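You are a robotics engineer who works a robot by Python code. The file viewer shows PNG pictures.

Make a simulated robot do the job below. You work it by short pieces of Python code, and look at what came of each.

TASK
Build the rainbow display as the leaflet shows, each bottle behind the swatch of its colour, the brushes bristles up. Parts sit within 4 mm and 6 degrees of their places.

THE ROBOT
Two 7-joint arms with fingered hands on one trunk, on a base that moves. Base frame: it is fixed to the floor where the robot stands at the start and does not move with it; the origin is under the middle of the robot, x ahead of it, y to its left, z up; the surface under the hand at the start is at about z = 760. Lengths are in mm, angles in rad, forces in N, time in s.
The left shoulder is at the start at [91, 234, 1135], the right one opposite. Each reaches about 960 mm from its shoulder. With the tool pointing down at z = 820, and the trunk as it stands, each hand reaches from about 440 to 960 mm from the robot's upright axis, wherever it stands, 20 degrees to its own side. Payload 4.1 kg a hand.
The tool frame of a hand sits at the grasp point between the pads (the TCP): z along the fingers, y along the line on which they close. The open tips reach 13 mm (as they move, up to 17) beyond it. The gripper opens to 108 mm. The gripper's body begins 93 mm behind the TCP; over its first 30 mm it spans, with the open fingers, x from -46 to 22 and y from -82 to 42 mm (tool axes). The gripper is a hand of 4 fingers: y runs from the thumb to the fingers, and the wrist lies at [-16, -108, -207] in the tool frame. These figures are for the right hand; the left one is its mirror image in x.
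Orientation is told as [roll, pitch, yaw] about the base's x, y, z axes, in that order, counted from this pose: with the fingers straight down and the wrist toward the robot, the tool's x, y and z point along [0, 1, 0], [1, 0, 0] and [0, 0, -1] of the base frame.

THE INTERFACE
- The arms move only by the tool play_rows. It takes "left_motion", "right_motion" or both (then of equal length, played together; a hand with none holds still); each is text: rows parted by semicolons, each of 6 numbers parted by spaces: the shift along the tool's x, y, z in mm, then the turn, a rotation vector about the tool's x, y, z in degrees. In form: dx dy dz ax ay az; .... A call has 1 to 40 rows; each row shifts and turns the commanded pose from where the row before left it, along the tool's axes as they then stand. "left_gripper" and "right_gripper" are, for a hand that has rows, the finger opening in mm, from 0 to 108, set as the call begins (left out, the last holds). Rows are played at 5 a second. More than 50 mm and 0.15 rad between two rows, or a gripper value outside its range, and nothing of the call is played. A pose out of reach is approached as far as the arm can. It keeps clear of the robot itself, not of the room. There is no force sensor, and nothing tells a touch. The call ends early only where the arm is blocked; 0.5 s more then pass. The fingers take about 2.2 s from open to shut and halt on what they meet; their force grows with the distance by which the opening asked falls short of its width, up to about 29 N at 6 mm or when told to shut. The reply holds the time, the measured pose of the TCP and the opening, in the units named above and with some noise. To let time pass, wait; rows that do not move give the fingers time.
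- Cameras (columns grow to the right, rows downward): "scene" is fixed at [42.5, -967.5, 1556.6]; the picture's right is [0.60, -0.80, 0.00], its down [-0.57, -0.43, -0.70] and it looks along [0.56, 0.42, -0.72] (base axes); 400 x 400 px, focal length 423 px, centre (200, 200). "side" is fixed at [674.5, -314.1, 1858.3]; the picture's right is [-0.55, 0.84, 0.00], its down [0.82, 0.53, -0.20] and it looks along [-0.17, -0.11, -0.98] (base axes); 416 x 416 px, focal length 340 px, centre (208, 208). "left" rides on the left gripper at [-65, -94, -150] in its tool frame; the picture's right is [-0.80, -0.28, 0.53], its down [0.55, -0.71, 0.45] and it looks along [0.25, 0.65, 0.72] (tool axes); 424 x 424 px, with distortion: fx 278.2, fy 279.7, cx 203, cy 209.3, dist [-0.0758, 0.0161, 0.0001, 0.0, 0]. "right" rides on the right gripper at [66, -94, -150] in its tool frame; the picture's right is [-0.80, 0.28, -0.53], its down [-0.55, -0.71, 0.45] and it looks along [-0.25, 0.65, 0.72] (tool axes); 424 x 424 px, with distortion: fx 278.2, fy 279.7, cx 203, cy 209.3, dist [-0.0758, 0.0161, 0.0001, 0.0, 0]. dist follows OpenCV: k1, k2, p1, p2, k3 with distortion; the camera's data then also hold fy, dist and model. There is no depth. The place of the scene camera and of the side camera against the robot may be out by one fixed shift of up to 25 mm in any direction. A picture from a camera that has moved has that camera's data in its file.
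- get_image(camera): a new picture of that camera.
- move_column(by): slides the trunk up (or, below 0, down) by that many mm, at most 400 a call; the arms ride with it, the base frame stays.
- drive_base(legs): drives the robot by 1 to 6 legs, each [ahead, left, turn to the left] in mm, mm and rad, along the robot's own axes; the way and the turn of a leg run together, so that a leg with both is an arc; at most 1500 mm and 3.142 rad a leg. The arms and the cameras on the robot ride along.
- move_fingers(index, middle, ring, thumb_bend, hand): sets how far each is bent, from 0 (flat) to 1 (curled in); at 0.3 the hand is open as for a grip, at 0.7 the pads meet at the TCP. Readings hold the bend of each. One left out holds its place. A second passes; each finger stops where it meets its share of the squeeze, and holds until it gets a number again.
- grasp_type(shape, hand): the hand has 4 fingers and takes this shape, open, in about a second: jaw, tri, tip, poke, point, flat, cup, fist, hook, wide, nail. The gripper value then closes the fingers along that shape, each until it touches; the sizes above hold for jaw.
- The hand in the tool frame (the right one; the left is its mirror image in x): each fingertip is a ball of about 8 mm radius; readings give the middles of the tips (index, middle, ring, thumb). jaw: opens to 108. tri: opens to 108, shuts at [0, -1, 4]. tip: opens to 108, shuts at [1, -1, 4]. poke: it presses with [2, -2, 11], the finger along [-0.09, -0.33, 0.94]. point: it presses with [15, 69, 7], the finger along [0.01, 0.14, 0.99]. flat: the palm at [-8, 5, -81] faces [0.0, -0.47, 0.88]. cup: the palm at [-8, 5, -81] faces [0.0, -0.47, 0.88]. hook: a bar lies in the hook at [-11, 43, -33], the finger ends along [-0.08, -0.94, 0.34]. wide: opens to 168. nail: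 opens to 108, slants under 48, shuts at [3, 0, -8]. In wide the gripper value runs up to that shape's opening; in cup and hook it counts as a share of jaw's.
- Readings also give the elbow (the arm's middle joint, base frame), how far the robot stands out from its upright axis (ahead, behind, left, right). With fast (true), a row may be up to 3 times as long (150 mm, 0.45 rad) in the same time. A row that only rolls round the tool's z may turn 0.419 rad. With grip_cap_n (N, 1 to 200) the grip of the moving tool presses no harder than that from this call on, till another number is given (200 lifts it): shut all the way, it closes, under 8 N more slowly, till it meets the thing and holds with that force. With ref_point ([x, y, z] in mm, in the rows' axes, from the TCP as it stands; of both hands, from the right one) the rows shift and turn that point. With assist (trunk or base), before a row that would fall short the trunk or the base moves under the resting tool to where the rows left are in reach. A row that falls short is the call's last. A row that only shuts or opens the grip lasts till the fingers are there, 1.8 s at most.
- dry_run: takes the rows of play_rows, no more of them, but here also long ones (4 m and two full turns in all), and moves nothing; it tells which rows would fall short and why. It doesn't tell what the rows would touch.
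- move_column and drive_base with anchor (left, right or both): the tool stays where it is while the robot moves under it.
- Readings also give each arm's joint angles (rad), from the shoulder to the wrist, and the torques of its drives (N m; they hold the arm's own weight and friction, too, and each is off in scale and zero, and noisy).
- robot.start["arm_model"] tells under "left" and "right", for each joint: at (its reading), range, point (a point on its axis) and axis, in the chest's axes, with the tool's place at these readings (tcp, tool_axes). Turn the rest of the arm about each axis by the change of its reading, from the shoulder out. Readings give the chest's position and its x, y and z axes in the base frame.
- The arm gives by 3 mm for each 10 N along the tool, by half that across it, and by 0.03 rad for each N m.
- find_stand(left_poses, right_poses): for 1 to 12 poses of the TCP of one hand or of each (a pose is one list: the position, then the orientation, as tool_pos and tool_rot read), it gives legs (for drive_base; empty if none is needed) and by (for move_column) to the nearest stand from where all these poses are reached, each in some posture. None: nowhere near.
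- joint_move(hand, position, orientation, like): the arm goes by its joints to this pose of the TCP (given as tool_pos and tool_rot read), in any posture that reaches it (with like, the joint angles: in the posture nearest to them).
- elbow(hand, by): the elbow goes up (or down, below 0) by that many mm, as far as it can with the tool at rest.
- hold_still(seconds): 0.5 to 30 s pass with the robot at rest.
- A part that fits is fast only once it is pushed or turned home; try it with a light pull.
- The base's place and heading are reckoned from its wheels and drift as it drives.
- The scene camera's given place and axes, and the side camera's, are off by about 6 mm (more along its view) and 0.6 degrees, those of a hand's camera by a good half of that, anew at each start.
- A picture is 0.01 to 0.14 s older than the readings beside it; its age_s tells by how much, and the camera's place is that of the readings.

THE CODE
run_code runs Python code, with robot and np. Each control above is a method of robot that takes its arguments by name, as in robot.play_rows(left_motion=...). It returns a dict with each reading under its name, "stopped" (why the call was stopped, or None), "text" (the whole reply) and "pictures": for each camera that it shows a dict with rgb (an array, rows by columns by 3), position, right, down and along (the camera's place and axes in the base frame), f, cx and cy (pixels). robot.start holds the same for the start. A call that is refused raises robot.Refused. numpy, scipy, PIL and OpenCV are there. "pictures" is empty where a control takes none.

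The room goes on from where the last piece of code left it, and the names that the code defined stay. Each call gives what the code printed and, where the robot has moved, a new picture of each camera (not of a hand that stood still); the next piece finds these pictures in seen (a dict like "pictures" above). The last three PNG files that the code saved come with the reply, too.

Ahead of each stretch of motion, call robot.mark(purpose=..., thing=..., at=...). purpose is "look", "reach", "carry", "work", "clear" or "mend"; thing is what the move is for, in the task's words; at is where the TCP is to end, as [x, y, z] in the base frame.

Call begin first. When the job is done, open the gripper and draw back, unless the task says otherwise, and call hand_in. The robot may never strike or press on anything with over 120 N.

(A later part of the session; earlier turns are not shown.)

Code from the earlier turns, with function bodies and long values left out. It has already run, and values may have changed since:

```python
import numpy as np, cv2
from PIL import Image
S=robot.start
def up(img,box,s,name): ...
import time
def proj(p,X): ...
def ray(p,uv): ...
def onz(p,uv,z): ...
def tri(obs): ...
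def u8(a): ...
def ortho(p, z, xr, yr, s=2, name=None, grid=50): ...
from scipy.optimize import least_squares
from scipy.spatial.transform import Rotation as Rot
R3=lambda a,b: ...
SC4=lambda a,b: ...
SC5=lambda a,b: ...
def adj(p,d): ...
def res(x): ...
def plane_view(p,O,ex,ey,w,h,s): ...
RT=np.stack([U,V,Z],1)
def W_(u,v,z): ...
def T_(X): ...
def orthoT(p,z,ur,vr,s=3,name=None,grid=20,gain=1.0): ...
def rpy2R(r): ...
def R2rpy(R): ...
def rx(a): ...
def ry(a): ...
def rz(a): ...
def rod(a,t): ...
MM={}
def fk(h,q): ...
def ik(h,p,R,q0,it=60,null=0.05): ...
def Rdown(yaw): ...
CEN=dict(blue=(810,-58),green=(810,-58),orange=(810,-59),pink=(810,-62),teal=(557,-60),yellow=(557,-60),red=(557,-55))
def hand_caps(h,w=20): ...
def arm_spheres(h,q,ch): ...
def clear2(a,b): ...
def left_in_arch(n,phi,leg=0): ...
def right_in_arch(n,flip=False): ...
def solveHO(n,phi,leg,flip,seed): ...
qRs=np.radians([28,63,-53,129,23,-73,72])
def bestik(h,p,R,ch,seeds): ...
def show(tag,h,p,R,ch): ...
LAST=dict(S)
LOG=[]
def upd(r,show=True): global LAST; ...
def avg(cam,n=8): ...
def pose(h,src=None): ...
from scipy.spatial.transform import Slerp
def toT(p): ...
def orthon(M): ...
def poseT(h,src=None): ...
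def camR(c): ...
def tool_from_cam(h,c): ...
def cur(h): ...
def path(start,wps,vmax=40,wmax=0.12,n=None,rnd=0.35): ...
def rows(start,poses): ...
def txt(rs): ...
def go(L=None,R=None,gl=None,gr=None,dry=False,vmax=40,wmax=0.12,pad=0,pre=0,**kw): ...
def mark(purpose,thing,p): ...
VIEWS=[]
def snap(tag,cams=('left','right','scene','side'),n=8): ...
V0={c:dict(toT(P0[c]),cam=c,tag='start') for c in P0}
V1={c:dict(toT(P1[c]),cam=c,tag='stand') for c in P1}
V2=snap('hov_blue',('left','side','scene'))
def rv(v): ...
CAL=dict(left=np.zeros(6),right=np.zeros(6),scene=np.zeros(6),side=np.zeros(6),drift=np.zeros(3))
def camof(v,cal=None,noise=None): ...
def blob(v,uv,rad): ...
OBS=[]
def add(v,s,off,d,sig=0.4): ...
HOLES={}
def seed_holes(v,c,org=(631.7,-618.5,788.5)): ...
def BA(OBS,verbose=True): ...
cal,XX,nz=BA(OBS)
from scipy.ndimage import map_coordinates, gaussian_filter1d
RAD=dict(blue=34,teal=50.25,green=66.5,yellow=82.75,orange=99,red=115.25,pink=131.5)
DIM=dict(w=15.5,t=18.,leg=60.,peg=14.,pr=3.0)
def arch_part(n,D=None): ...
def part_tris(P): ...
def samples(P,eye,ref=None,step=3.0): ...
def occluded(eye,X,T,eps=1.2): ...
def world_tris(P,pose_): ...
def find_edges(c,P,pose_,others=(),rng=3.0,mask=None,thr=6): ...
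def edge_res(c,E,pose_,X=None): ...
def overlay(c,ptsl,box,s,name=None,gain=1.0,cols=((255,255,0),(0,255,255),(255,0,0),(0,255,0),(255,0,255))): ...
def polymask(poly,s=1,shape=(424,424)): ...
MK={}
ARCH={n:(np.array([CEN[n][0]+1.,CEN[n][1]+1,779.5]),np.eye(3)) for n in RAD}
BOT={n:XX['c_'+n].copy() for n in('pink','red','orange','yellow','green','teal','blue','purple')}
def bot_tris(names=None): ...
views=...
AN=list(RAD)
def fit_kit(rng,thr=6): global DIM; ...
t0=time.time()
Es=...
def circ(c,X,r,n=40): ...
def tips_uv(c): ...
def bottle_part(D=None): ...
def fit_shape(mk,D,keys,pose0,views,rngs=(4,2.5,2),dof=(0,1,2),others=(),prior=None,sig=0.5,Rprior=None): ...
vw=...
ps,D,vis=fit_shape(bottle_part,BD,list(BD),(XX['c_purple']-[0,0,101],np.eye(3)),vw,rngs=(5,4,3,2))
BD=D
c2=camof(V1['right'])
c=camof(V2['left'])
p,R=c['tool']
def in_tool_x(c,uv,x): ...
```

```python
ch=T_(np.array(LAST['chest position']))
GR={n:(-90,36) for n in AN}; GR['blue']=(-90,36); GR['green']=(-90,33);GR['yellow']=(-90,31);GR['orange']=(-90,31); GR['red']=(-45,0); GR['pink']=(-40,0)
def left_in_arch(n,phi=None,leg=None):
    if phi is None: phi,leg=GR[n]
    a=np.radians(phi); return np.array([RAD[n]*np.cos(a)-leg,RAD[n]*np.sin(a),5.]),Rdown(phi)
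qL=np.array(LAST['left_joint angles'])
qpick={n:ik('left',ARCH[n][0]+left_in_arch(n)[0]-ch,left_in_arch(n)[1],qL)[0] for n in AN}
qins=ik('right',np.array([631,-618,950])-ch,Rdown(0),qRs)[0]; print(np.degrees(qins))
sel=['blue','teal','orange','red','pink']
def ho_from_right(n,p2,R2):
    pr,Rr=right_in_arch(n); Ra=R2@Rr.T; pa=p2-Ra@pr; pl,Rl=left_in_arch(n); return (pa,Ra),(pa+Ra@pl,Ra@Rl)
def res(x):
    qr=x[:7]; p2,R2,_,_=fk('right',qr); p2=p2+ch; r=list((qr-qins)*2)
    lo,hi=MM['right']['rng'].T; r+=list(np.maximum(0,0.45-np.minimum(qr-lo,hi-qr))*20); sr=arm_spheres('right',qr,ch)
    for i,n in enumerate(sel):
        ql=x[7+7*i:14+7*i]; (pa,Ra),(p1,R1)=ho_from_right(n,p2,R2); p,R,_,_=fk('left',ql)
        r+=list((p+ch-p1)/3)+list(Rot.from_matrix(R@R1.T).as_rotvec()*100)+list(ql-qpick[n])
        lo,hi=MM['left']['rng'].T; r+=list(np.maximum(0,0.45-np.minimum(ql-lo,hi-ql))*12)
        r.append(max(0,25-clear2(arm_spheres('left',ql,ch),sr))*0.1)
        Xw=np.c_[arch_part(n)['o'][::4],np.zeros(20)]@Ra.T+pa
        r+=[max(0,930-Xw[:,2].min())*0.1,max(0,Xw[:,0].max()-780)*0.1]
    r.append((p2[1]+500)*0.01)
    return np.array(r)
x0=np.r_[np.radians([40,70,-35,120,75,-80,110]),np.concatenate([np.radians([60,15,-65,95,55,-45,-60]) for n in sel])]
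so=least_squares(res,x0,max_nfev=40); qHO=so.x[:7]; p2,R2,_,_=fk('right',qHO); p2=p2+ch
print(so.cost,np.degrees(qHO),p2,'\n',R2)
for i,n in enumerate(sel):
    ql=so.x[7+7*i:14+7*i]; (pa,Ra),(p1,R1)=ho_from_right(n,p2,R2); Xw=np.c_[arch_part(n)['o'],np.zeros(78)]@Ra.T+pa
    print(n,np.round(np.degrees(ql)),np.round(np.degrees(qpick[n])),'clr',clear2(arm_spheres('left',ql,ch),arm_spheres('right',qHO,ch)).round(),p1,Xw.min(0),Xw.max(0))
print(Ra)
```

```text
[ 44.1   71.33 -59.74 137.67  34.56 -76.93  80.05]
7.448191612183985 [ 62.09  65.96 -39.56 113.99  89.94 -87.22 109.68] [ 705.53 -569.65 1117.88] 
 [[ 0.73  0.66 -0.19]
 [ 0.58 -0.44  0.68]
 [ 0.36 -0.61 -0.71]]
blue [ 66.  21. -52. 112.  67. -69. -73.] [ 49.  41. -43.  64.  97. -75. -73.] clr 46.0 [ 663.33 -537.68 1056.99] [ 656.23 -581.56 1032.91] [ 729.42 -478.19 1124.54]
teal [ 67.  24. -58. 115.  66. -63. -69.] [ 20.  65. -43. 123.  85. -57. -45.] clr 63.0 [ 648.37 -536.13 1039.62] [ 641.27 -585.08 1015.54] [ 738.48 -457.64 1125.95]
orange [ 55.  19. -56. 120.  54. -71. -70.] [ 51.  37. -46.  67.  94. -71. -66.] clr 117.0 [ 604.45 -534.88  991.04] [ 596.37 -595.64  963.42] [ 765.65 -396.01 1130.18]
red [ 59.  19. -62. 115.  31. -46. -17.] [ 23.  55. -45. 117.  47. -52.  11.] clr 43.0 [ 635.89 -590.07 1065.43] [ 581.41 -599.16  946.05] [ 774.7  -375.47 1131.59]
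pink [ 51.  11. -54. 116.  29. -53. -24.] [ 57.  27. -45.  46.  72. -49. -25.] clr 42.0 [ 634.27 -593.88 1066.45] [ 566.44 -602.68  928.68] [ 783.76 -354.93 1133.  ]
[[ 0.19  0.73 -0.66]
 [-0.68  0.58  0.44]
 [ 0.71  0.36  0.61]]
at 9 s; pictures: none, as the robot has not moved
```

```python
HOR=(np.array([700,-565,1108.]),orthon(R2))
def back(ps,d,x=0,y=0): return (ps[0]+ps[1]@np.array([x,y,-d],float),ps[1])
def toB(ps): return [float(x) for x in RT@ps[0]],[float(x) for x in R2rpy(RT@ps[1])]
mark('reach','blue arch',[775.5,-89,803])
r=go(L=[([775.5,-89.0,803.5],Rdown(-90))],gl=20,vmax=20)
sb=back(HOR,60); qsb=ik('right',sb[0]-ch,sb[1],qHO)[0]; print(np.degrees(qsb))
mark('reach','blue arch',sb[0])
pB,oB=toB(sb)
r=upd(robot.joint_move(hand='right',position=pB,orientation=oB,like=[float(x) for x in qsb]))
r=upd(robot.grasp_type(shape='tri',hand='right'))
print(r['text'])
V3=snap('gap_blue')
print(cur('right')[0]-sb[0],cur('left')[0])
c=camof(V3['left'])
vis=[find_edges(c,arch_part(n),ARCH[n],[],2,MK['left_24'])['vis'] for n in('blue','green')]
overlay(c,[np.vstack(vis),tips_uv(c)],(130,170,380,400),5,'a.png')
```

```text
left at [775.05 -89.92 803.11] err [-0.45 -0.92 -0.39] rot err [0.22 0.12 0.05] read [-0.25  1.44 -1.21] w 20.7 q [ 49.  42. -41.  67.  95. -76. -71.] t 10.2
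[ 78.74  76.7  -60.07 110.13 101.68 -76.09 102.78]
t: 14.7
left_tool_pos: [725.7, -285.9, 802.9]
left_tool_rot: [-0.003, 0.005, -1.834]
left_width: 20.6
left_shape: jaw
left_bend: [0.63, 0.63, 0.63, 0.63]
left_fingertips: [[-8.4, 17.9, 4.1], [9.7, 17.9, 4.3], [27.0, 18.0, 0.7], [1.4, -18.5, 3.3]]
left_joint angles: [0.869, 0.747, -0.744, 1.185, 1.684, -1.323, -1.225]
left_joint torques: [26.99, 7.85, 5.48, 3.03, 0.25, 0.22, 0.02]
left_elbow: [456.9, -37.0, 1064.6]
right_tool_pos: [529.9, -770.3, 1150.7]
right_tool_rot: [0.476, 0.653, -0.853]
right_width: 105.2
right_shape: tri
right_bend: [0.3, 0.3, 0.92, 0.31]
right_fingertips: [[9.3, 61.2, 3.3], [-9.6, 62.5, 4.8], [-26.9, -7.7, -53.4], [-7.1, -61.0, 1.7]]
right_joint angles: [1.356, 1.367, -1.011, 1.948, 1.778, -1.342, 1.805]
right_joint torques: [20.91, 6.38, 12.16, -1.96, -1.42, 0.56, -0.23]
right_elbow: [141.4, -975.9, 1300.6]
trunk travel left (down, up): [-725.0, 215.0]
robot x, y, heading: [-11.7, -370.7, -0.252]
stands out: [758.0, 289.0, 520.0, 623.0]
chest position: [-6.5, -372.7, 1214.2]
chest axes: [[0.9688, -0.2478, -0.0045], [0.2478, 0.9688, 0.0003], [0.0043, -0.0014, 1.0]]
[-1.65 -0.99 -0.93] [775.28 -87.04 803.94]
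at 15 s; pictures: scene, right, left, side, a.png
```

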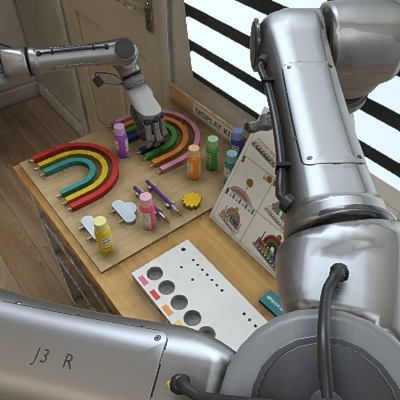

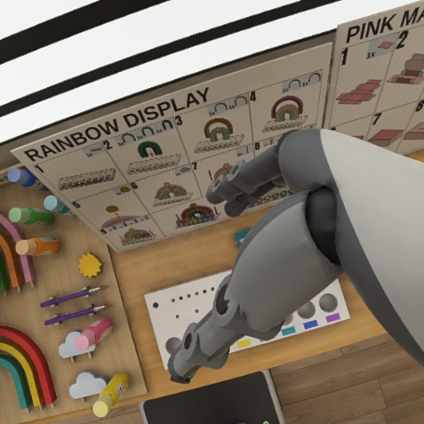

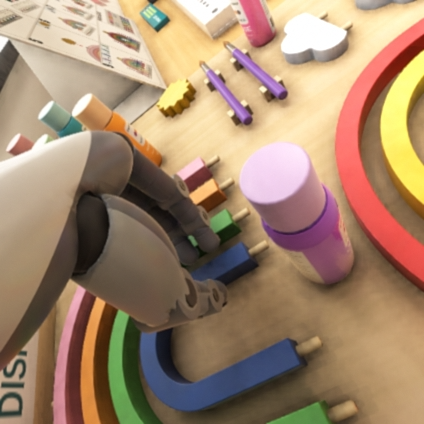

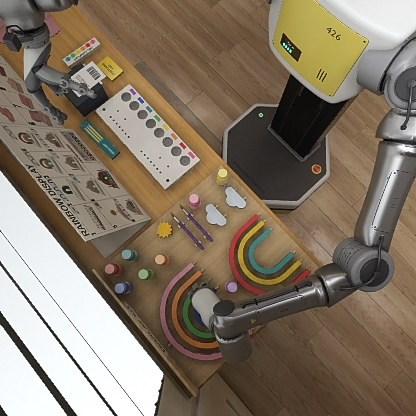

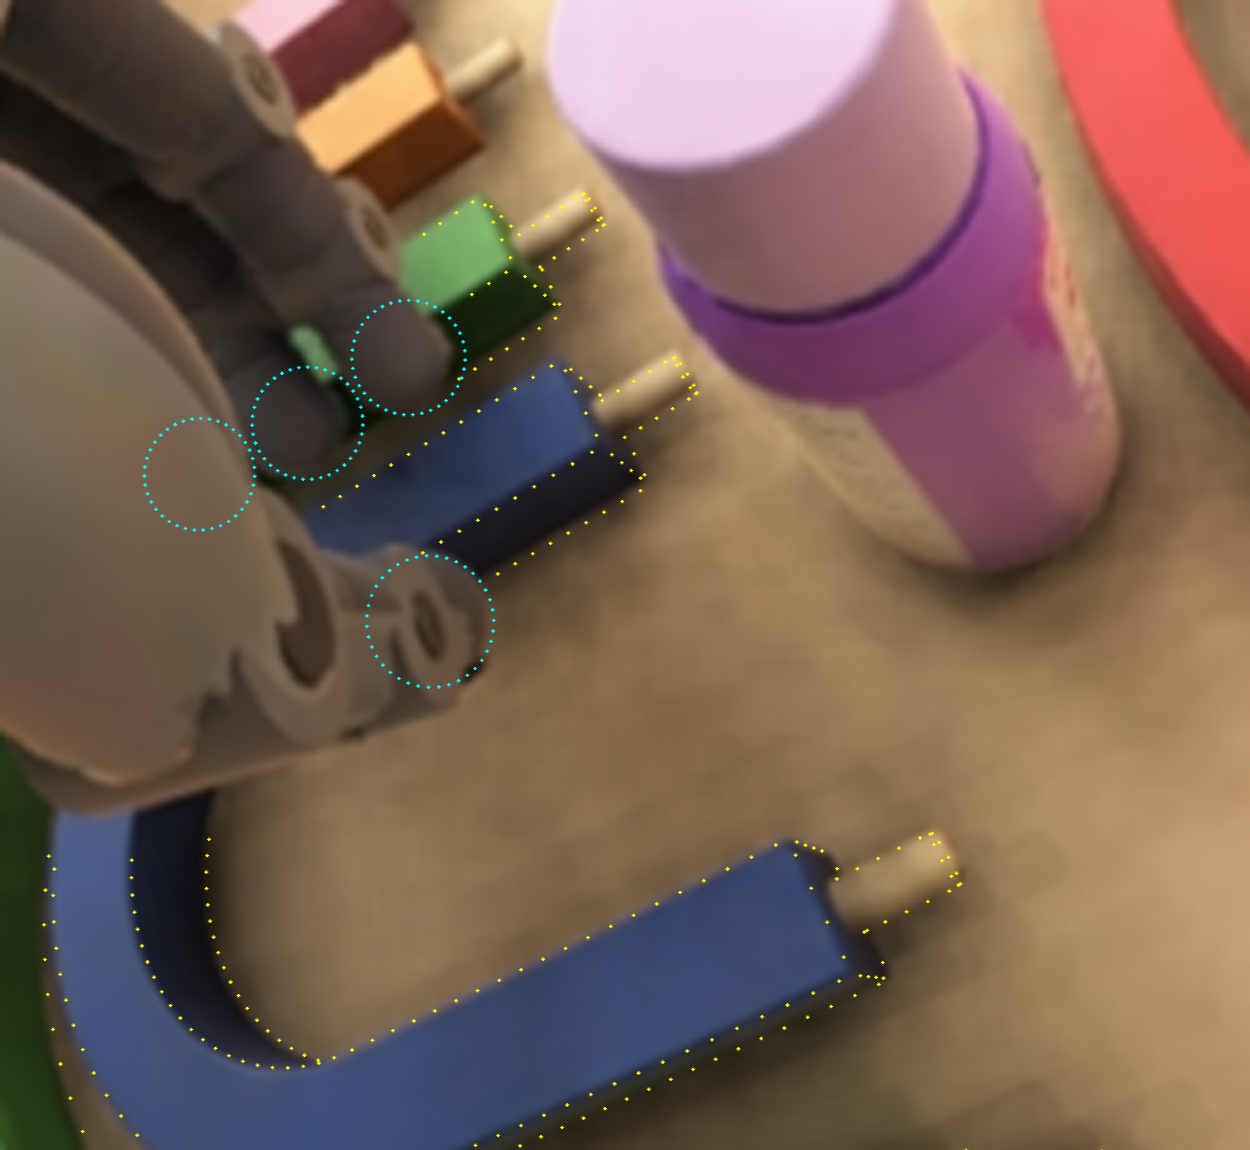

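```python
mark('reach','blue arch',[775.3,-86.5,785.5])
r=go(L=[([775.3,-89.0,798],Rdown(-90)),([775.3,-88.8,791],Rdown(-90)),([775.3,-86.5,785.5],Rdown(-90))],vmax=5)
print(r['left_fingertips'])
```

```text
left at [776.13 -87.35 791.48] err [ 0.83 -0.85  5.98] rot err [-0.8  -0.21  0.49] read [ 1.17 -0.05 -1.68] w 19.8 q [ 49.  42. -42.  65.  97. -75. -72.] t 16.5
[[-8.4, 17.9, 4.1], [9.7, 15.3, 2.7], [27.0, 18.0, 0.7], [1.4, -18.5, 3.3]]
at 16 s; pictures: scene, left, side
```

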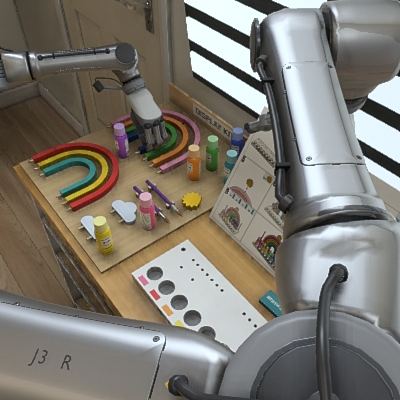

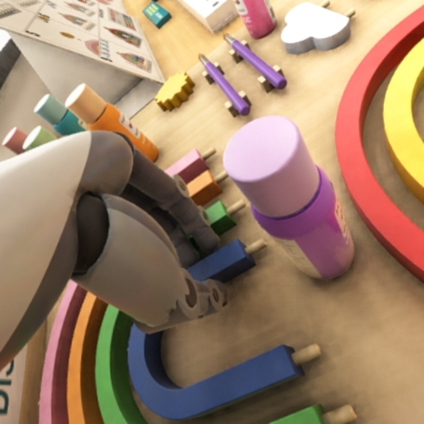

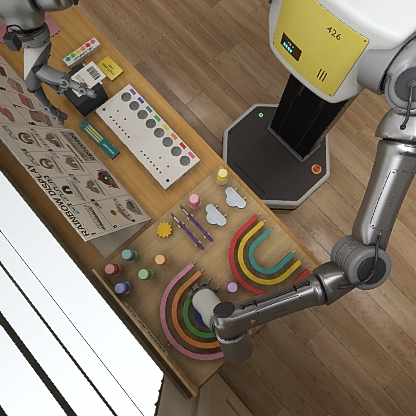

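```python
V4=snap('gap_blue2',('left','scene'))
c=camof(V4['left']); vis=[]
for n in('blue','green'):
    ps,_,vi=fit_shape(lambda D:arch_part(n),{},[],ARCH[n],[(c,MK['left_24']),(camof(V4['scene']),None)],rngs=(8,5,3,2),dof=(0,1,5),others=bot_tris(['purple'])+[world_tris(arch_part(k),ARCH[k]) for k in('blue','green') if k!=n])
    print(n,ps[0],ps[0]-ARCH[n][0],np.degrees(Rot.from_matrix(ps[1]).as_rotvec())); vis.append(vi[0])
p,R=c['tool']; print(p+c['tips']@R.T)
overlay(c,[np.vstack(vis),tips_uv(c)],(110,170,380,424),5,'a.png',1.2)
```

```text
fit n [210, 214] med 0.24 sd [0.09 0.1  0.18]
blue [812.39 -53.83 780.27] [0.65 2.89 0.  ] [ 0.    0.   -0.85]
  fit n [110, 235] med 0.17 sd [0.14 0.18 0.26]
green [812.6  -57.4  780.27] [ 0.74 -0.74  0.  ] [ 0.   0.  -0.7]
[[ 767.9  -105.37  787.59]
 [ 785.97 -102.6   789.03]
 [ 803.29 -105.12  791.13]
 [ 777.39  -68.88  787.92]]
at 16 s; pictures: a.png
```

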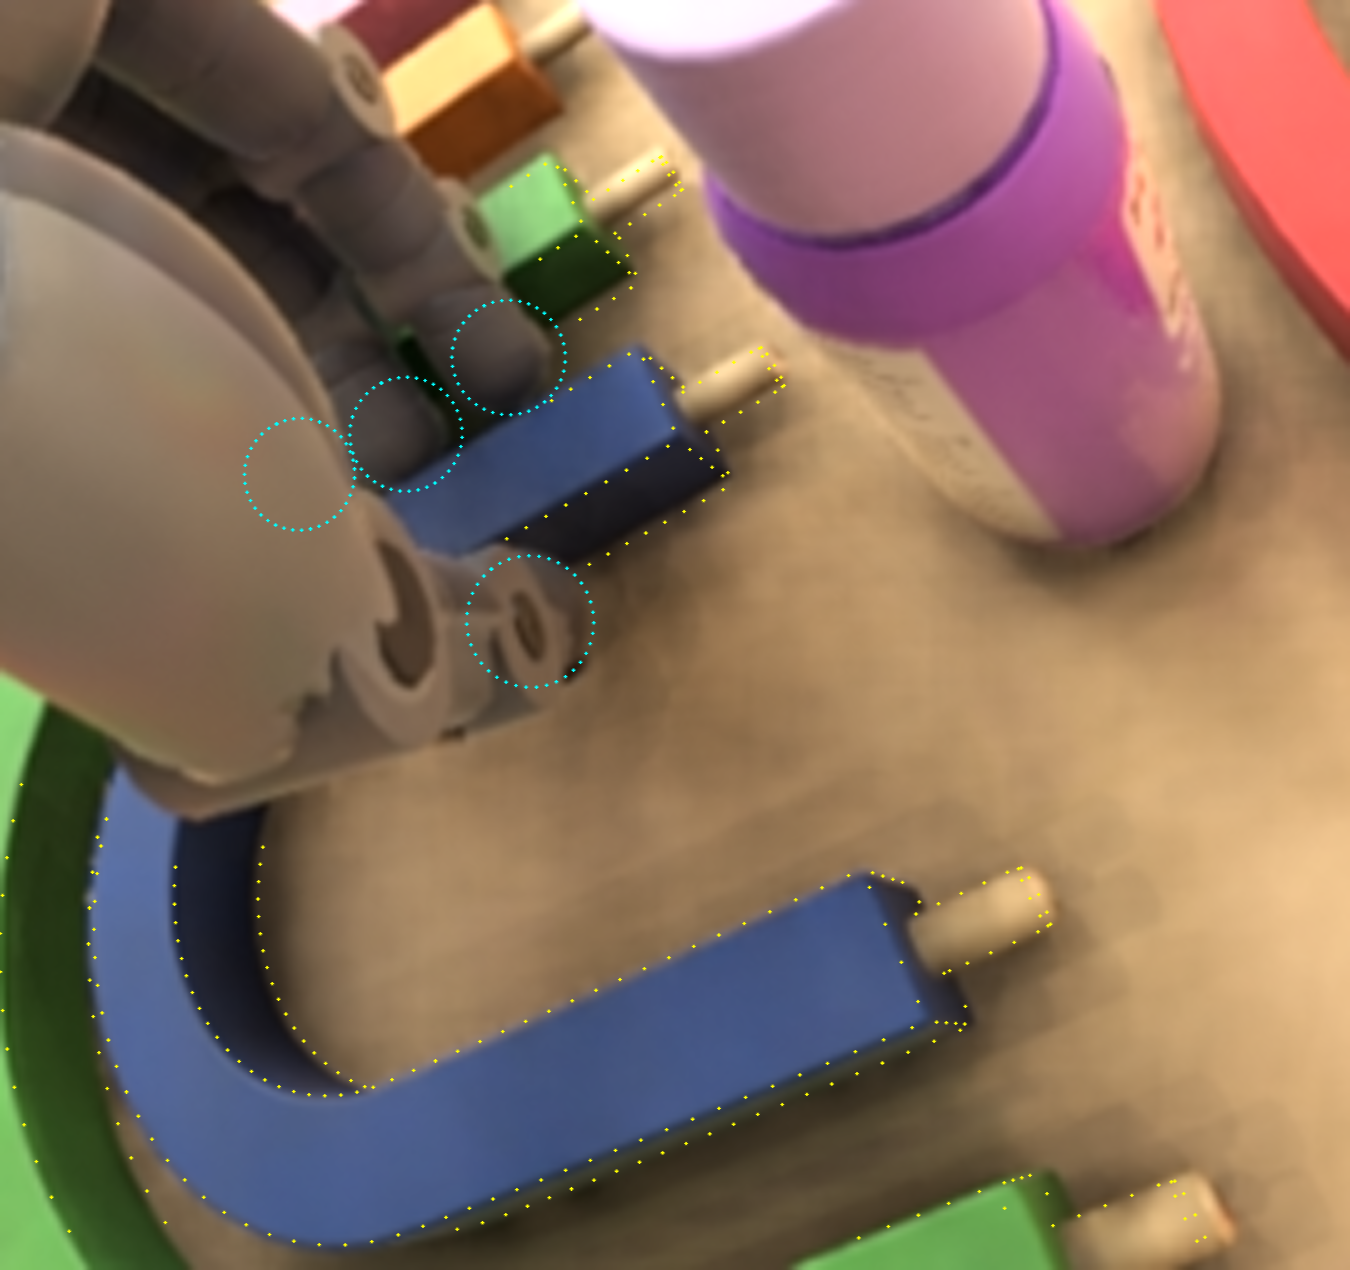

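```python
print(LOG[-2]['left_joint torques'],LOG[-1]['left_joint torques'])
def rel(h,deltas,**kw):
    "rows from shifts given in table axes, relative to the commanded pose"
    R=cur(h)[1]; rs=[np.r_[R.T@np.array(d,float),0,0,0] for d in deltas]
    r=upd(robot.play_rows(**{h+'_motion':txt(rs)},**kw)); p,Rm=cur(h)
    print(h,'at',p,'w',r[h+'_width'],'tips',r[h+'_fingertips'],'tq',r[h+'_joint torques'],'t',r['t']); return r
mark('mend','blue arch',[775.3,-80,786.8])
r=rel('left',[(0,1.5,4),(0,2.5,1),(0,1.5,-2),(0,1,-1.7)])
```

```text
[26.99, 7.85, 5.48, 3.03, 0.25, 0.22, 0.02] [21.63, 4.43, 2.68, 1.84, -0.04, 0.35, 0.02]
left at [775.49 -83.02 787.35] w 20.7 tips [[-8.4, 17.9, 4.1], [10.6, 17.8, 3.7], [27.0, 18.0, 0.7], [1.4, -18.5, 3.3]] tq [27.1, 7.75, 5.37, 3.28, 0.22, 0.29, 0.04] t 17.7
at 18 s; pictures: scene, left, side
```

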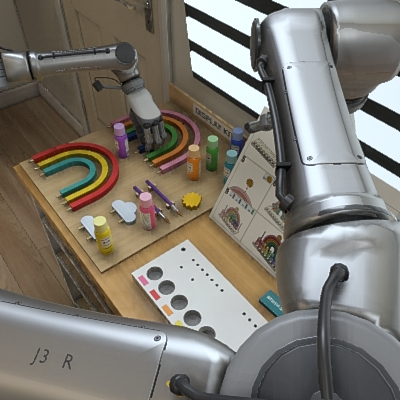

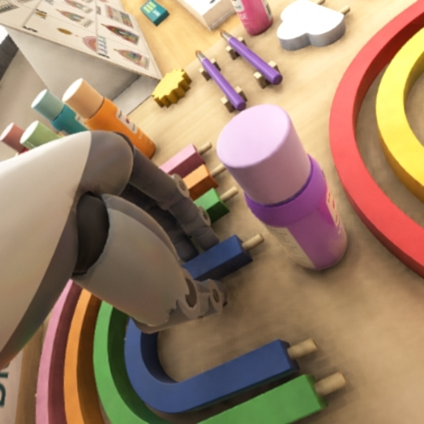

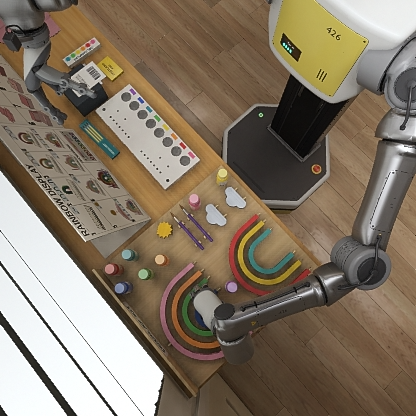

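```python
V5=snap('gap_blue3',('left','scene'))
c=camof(V5['left']); vis=[]
def refit(n,views,guess=None,rngs=(8,5,3,2),dof=(0,1,5),oth=None):
    oth=[k for k in(oth or ARCH) if k!=n and k in ARCH]
    ps,_,vi=fit_shape(lambda D:arch_part(n),{},[],guess or ARCH[n],views,rngs=rngs,dof=dof,others=bot_tris(['purple'])+[world_tris(arch_part(k),ARCH[k]) for k in oth])
    print(n,ps[0],ps[0]-ARCH[n][0],np.degrees(Rot.from_matrix(ps[1]).as_rotvec())); ARCH[n]=ps; return vi
vw=[(c,MK['left_24']),(camof(V5['scene']),None)]
print(onz(c,np.array([[343,381],[316,346],[262,240],[238,192]]),780.3))
ARCH['blue']=(ARCH['blue'][0]+[0,5,0],np.eye(3)); ARCH['green']=(ARCH['green'][0]+[0,-8,0],np.eye(3))
for n in('blue','green','orange'): vis.append(refit(n,vw,oth=['blue','green','orange'])[0])
overlay(c,[np.vstack(vis),tips_uv(c)],(40,130,380,424),4,'a.png',1.2)
```

```text
[[ 732.5     2.66  780.3 ]
 [ 736.23  -15.23  780.3 ]
 [ 735.75  -83.06  780.3 ]
 [ 734.88 -128.68  780.3 ]]
  fit n [211, 210] med 0.19 sd [0.07 0.09 0.16]
blue [811.32 -52.66 780.27] [-0.42 -0.94  0.  ] [ 0.    0.   -1.63]
  fit n [148, 214] med 0.14 sd [0.08 0.09 0.13]
green [808.92 -62.96 780.27] [-2.93  1.7   0.  ] [0.   0.   1.45]
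  fit n [101, 303] med 0.14 sd [0.15 0.17 0.19]
orange [809.39 -60.83 780.27] [-1.33 -0.95  0.  ] [0.   0.   0.41]
at 18 s; pictures: a.png
```

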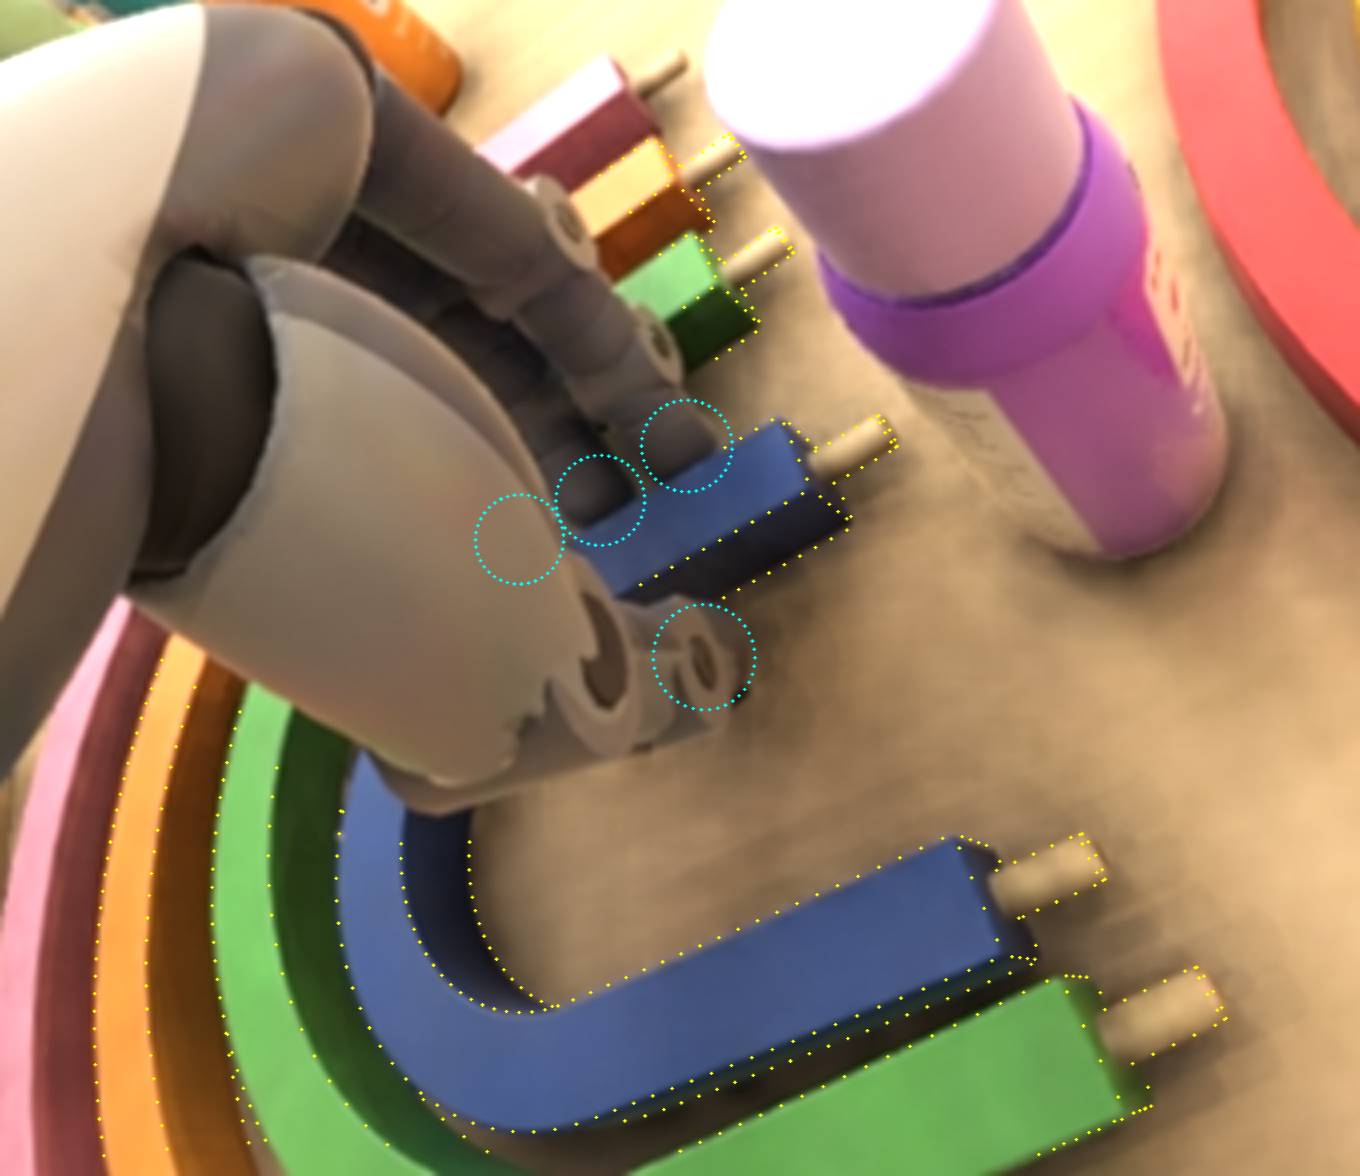

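```python
def grip(h,w,**kw):
    r=upd(robot.play_rows(**{h+'_motion':'0 0 0 0 0 0',h+'_gripper':w},**kw))
    print(h,'w',r[h+'_width'],'tips',r[h+'_fingertips'],'at',cur(h)[0],'t',r['t']); return r
def inv(ps): return (-ps[1].T@ps[0],ps[1].T)
def mul(a,b): return (a[0]+a[1]@b[0],a[1]@b[1])
def rdeg(R): return np.degrees(Rot.from_matrix(R).as_rotvec())
r=grip('left',0)
V6=snap('grip_blue',('left',)); c=camof(V6['left'])
refit('blue',[(c,MK['left_24'])],oth=['green'])
INL=mul(inv(c['tool']),ARCH['blue']); print('arch in left',INL[0],rdeg(INL[1]@Rdown(-90)))
HOA=ho_from_right('blue',*HOR)[0]; HOL=mul(HOA,inv(INL)); print(HOL[0])
p0,R0_=cur('left')
wp=[(p0+[8,0,130],R0_),(np.array([715,-330,1010.]),Slerp([0,1],Rot.from_matrix([R0_,HOL[1]]))(0.5).as_matrix()),HOL]
ps=go(L=wp,dry=True)
for p,R in ps['left']: print(p,end=' ')
```

```text
left w 7.6 tips [[-13.3, 11.7, 4.5], [10.0, 12.0, 4.7], [26.1, 12.5, -0.2], [0.0, -12.1, 2.7]] at [775.46 -82.95 787.66] t 19.2
  fit n [197] med 0.21 sd [0.07 0.09 0.17]
blue [810.15 -48.95 780.27] [-1.17  3.7   0.  ] [ 0.   0.  -0.8]
arch in left [ 34.96 -33.79   7.08] [0.43 0.11 1.22]
[ 656.22 -533.46 1049.66]
18 rows; every row is in reach
left fingertips at the last pose, as now bent (base frame): [[485.0, -681.0, 1032.0], [486.0, -697.0, 1048.0], [484.0, -707.0, 1062.0], [506.0, -680.0, 1050.0]]
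[776.01 -82.95 796.58] [777.66 -82.95 823.33] [780.08 -82.95 862.75] [780.88 -87.75 899.18] [ 776.41 -107.84  924.5 ] [ 767.13 -141.87  939.68] [ 757.08 -178.14  953.24] [ 747.03 -214.4   966.79] [ 736.98 -250.67  980.35] [ 726.91 -286.89  993.36] [ 716.77 -322.98 1004.75] [ 706.56 -358.94 1014.5 ] [ 696.29 -394.77 1022.6 ] [ 685.96 -430.51 1029.59] [ 675.64 -466.25 1036.56] [ 665.44 -501.53 1043.44] [ 658.53 -525.48 1048.1 ] [ 656.22 -533.46 1049.66]
at 19 s; pictures: scene, left, side
```

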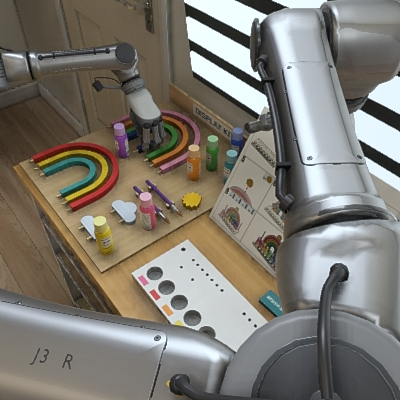

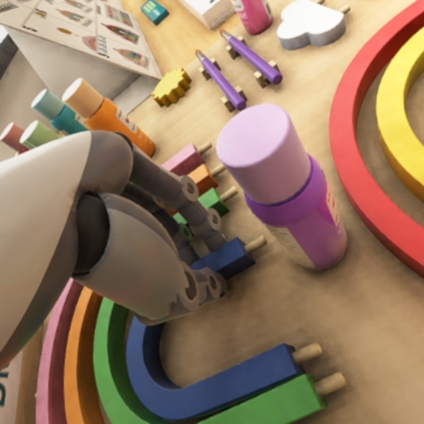

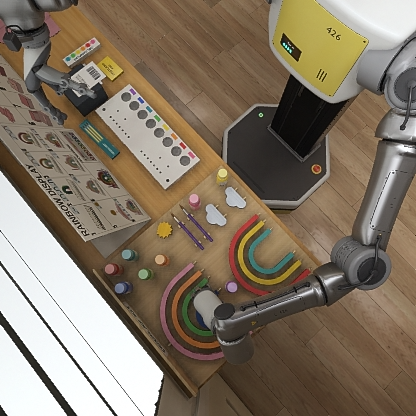

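```python
vis=find_edges(c,arch_part('blue'),ARCH['blue'],[],2,MK['left_24'])['vis']
a=overlay(c,[vis,tips_uv(c)],(150,190,280,330),5,None,1.3)
c5=camof(V5['left']); b=overlay(c5,[np.zeros((1,2)),tips_uv(c5)],(150,190,280,330),5,None,1.3)
Image.fromarray(np.hstack([b,a])).save('a.png')
print(LAST['left_bend'],LAST['left_joint torques'])
```

```text
[0.67, 0.67, 0.67, 0.67] [26.8, 8.17, 5.33, 2.87, 0.26, 0.24, 0.03]
at 19 s; pictures: a.png
```

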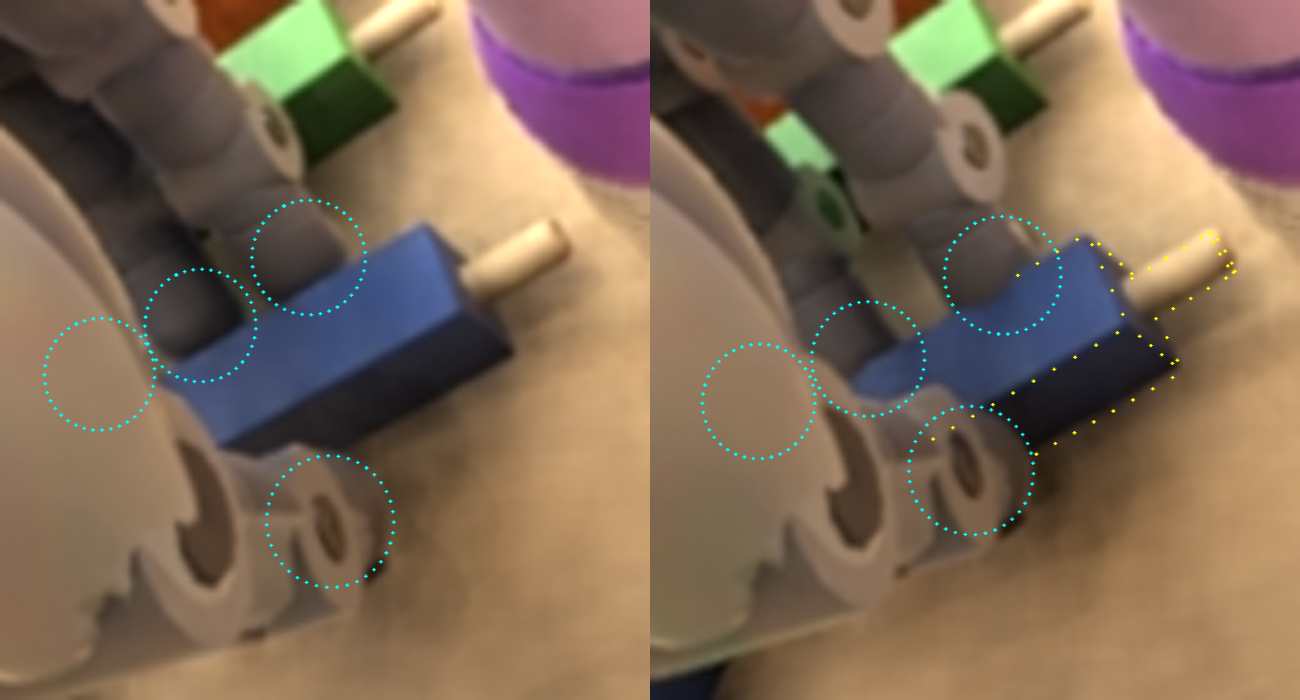

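```python
mark('carry','blue arch',HOL[0])
r=go(L=wp,R=[],gr=48)
print(r['left_fingertips'],r['right_fingertips'])
V7=snap('ho_blue')
cl,cr=camof(V7['left']),camof(V7['right'])
A=mul(cl['tool'],INL)
Image.fromarray(np.hstack([overlay(c,[find_edges(c,arch_part('blue'),A)['vis'],tips_uv(c)],(100,150,320,424),3,None,1.2) for c in(cl,cr)])).save('a.png')
```

```text
left at [ 656.71 -531.72 1049.23] err [ 0.49  1.74 -0.43] rot err [ 0.17 -0.05 -0.21] read [-0.06  0.17 -1.53] w 9.0 q [ 67.  23. -55. 114.  67. -65. -70.] t 24.0
right at [ 710.93 -605.67 1149.34] err [ 0.51 -0.05 -0.48] rot err [ 0.03  0.02 -0.01] read [ 0.2  -0.94  0.56] w 48.1 q [ 78.  78. -58. 112. 102. -77. 104.] t 24.0
[[-5.2, 13.2, 4.2], [10.0, 12.0, 4.7], [26.3, 7.8, -0.4], [-1.6, -12.2, 3.2]] [[8.9, 31.3, 4.5], [-10.0, 32.2, 4.2], [-26.9, -7.8, -60.0], [-2.9, -31.6, 3.7]]
at 24 s; pictures: scene, right, left, side, a.png
```

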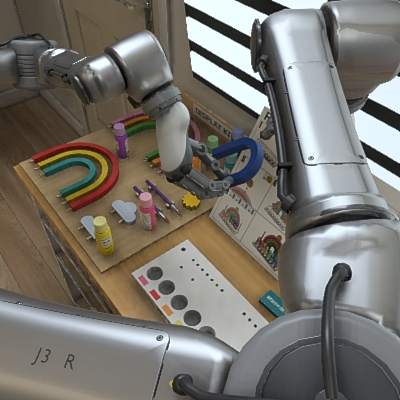

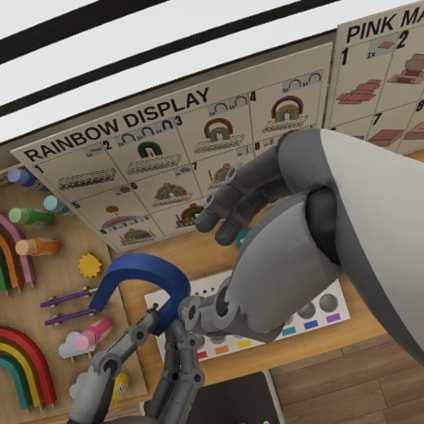

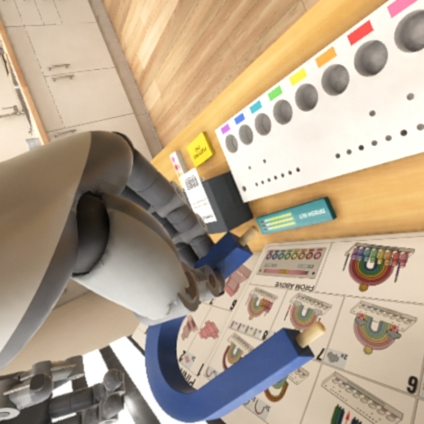

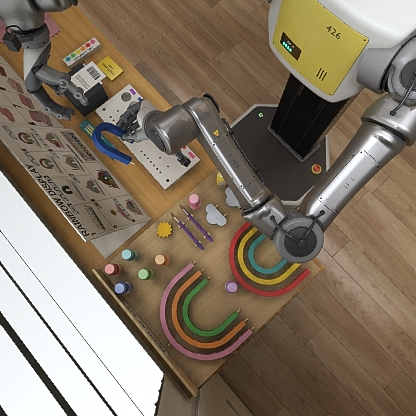

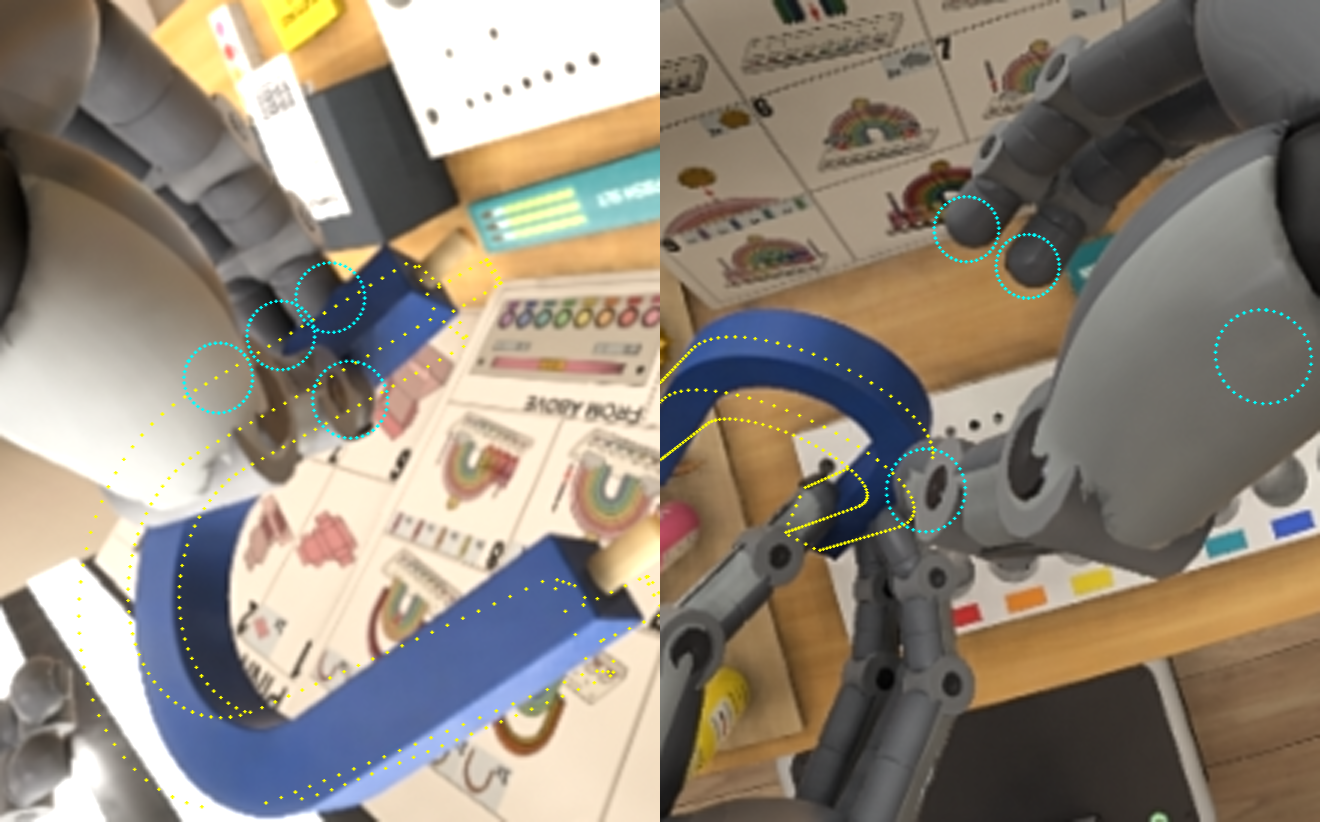

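```python
from scipy.spatial import cKDTree
from scipy import ndimage as ndi
HUE=dict(blue=(222,20,0.38),teal=(176,17,0.33),green=(112,27,0.35),yellow=(48,9,0.6),orange=(25,8,0.62),red=(358,11,0.55),pink=(342,16,0.25))
def seg(c,n):
    hsv=cv2.cvtColor((c['rgb']/255).astype(np.float32),cv2.COLOR_RGB2HSV); h0,dh,s0=HUE[n]
    return (np.abs((hsv[...,0]-h0+180)%360-180)<dh)&(hsv[...,1]>s0)&(hsv[...,2]>0.06)
def vol_pts(P,step=2.5):
    o=P['o']; N=len(o); X=[]
    for a,b,c_,d in P['quads']:
        k=max(1,int(np.linalg.norm(o[b]-o[a])/step))
        for t in(np.arange(k)+.5)/k:
            for s in np.linspace(0,1,6):
                q=(1-s)*((1-t)*o[a]+t*o[b])+s*((1-t)*o[d]+t*o[c_])
                for z in (np.linspace(-.5,.5,7) if s in(0,1) else(-.5,.5)): X.append([*q,z*P['t']])
    return np.array(X)
def infov(c,Xw):
    d=Xw-c['position']; uv=proj(c,Xw); H,W=c['rgb'].shape[:2]
    return (d@c['along']>0.55*np.linalg.norm(d,axis=1))&(uv[:,0]>1)&(uv[:,0]<W-1)&(uv[:,1]>1)&(uv[:,1]<H-1),uv
def coarse(n,ps,views,anchor,near=25):
    X=vol_pts(arch_part(n)); data=[]
    for c,m in views:
        ok,uv=infov(c,X@ps[1].T+ps[0]); s=ndi.binary_opening(seg(c,n)); lab,k=ndi.label(s); sel=np.zeros_like(s)
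        if not ok.any(): continue
        tr=cKDTree(uv[ok])
        for i in range(1,k+1):
            yx=np.argwhere(lab==i)
            if len(yx)>(60 if c['cam'] in('left','right') else 15) and np.median(tr.query(yx[:,::-1]+.5)[0])<near*(1 if c['cam'] in('left','right') else .3): sel|=lab==i
        if not sel.any(): continue
        b=np.argwhere(sel&~ndi.binary_erosion(sel))[:,::-1]+.5
        hsv=cv2.cvtColor((c['rgb']/255).astype(np.float32),cv2.COLOR_RGB2HSV)
        dt=ndi.distance_transform_edt(~(sel|(m if m is not None else False))); data.append((c,b,dt))
    a=np.array(anchor,float); aw=ps[0]+ps[1]@a
    def mk(x): R=rv(x[3:]/100)@ps[1]; return (aw+x[:3]-R@a,R)
    Xs=X[::7]
    def res(x):
        p,R=mk(x); r=[x[:3]/1.5,x[3:]/30]
        for c,b,dt in data:
            uv=proj(c,X@R.T+p); r.append(np.maximum(cKDTree(uv).query(b)[0]-0.8,0)*.5)
            uv=proj(c,Xs@R.T+p); r.append(0.2*np.minimum(map_coordinates(dt,[uv[:,1]-.5,uv[:,0]-.5],order=1,cval=0),12))
        return np.concatenate(r)
    so=least_squares(res,np.zeros(6),loss='soft_l1',diff_step=None,x_scale=1,jac=lambda x:np.stack([(res(x+e*.4)-res(x-e*.4))/.8 for e in np.eye(6)],1),max_nfev=30)
    return mk(so.x)
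def hand_mask(h,c,tool,w,grow=2):
    Sx,r=hand_caps(h,w); m=np.zeros(c['rgb'].shape[:2],np.uint8); Xw=Sx@tool[1].T+tool[0]; d=(Xw-c['position'])@c['along']; uv=proj(c,Xw)
    for a,rr,z,X in zip(uv,r,d,Xw):
        if z>rr+15 and z>0.55*np.linalg.norm(X-c['position']): cv2.circle(m,(int(a[0]),int(a[1])),int(rr*c['f']/z+grow),1,-1)
    return m>0
def grey_mask(c,region):
    hsv=cv2.cvtColor((c['rgb']/255).astype(np.float32),cv2.COLOR_RGB2HSV)
    return region&ndi.binary_dilation(ndi.binary_opening((hsv[...,1]<0.3)&(hsv[...,2]<0.75),iterations=1),iterations=2)
MK['left_shut']=polymask([(0,470),(260,380),(380,380),(570,530),(660,680),(690,850),(660,920),(430,1000),(215,850),(0,1130)],3)
MK['right_48']=polymask([(424,158),(320,124),(278,130),(225,170),(192,218),(205,240),(232,254),(222,285),(182,295),(182,330),(215,340),(278,345),(342,285),(424,385)])
def fit_held(n,guess,views,anchor,do_coarse=True,rngs=(4,2.5,1.8),others=(),prior=None):
    ps=coarse(n,guess,views,anchor) if do_coarse else guess
    ps,_,vis=fit_shape(lambda D:arch_part(n),{},[],ps,views,rngs=rngs,dof=range(6),others=others,prior=prior)
    a=np.array(anchor,float); print('  moved',ps[0]+ps[1]@a-guess[0]-guess[1]@a,'rot(own axes)',rdeg(guess[1].T@ps[1]))
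    return ps,vis
vw=[(cl,MK['left_shut']),(cr,MK['right_48']|hand_mask('left',cr,cl['tool'],8,0)),(camof(V7['scene']),hand_mask('left',camof(V7['scene']),cl['tool'],8,0)),(camof(V7['side']),hand_mask('left',camof(V7['side']),cl['tool'],8,0))]
A2,vis=fit_held('blue',A,vw,inv(INL)[0])
def sheet(vw,vis,name,size=620,mar=25,gain=1.15):
    ims=[]
    for (c,m),vi in zip(vw,vis):
        if len(vi)<3: continue
        lo=vi.min(0)-mar*(1 if c['cam'] in('left','right') else .4); hi=vi.max(0)+mar*(1 if c['cam'] in('left','right') else .4); s=size/max(hi-lo)
        im=overlay(c,[vi],(*lo,*hi),s,None,gain); o=np.zeros((size+12,size+12,3),np.uint8); im=im[:size+12,:size+12]; o[:im.shape[0],:im.shape[1]]=im; ims.append(o)
    if len(ims)%2: ims.append(ims[0]*0)
    Image.fromarray(np.vstack([np.hstack(ims[i:i+2]) for i in range(0,len(ims),2)])).save(name)
sheet(vw,vis,'a.png')
print('in right',mul(inv(cr['tool']),(A2[0]+A2[1]@[37,0,0],A2[1]))[0])
```

```text
fit n [206, 91, 173, 202] med 0.21 sd [0.1  0.11 0.08 0.22 0.26 0.25]
  moved [ 0.3  -2.48  0.63] rot(own axes) [ 1.46 11.05  6.99]
in right [ 9.19 12.9  65.39]
at 24 s; pictures: a.png
```

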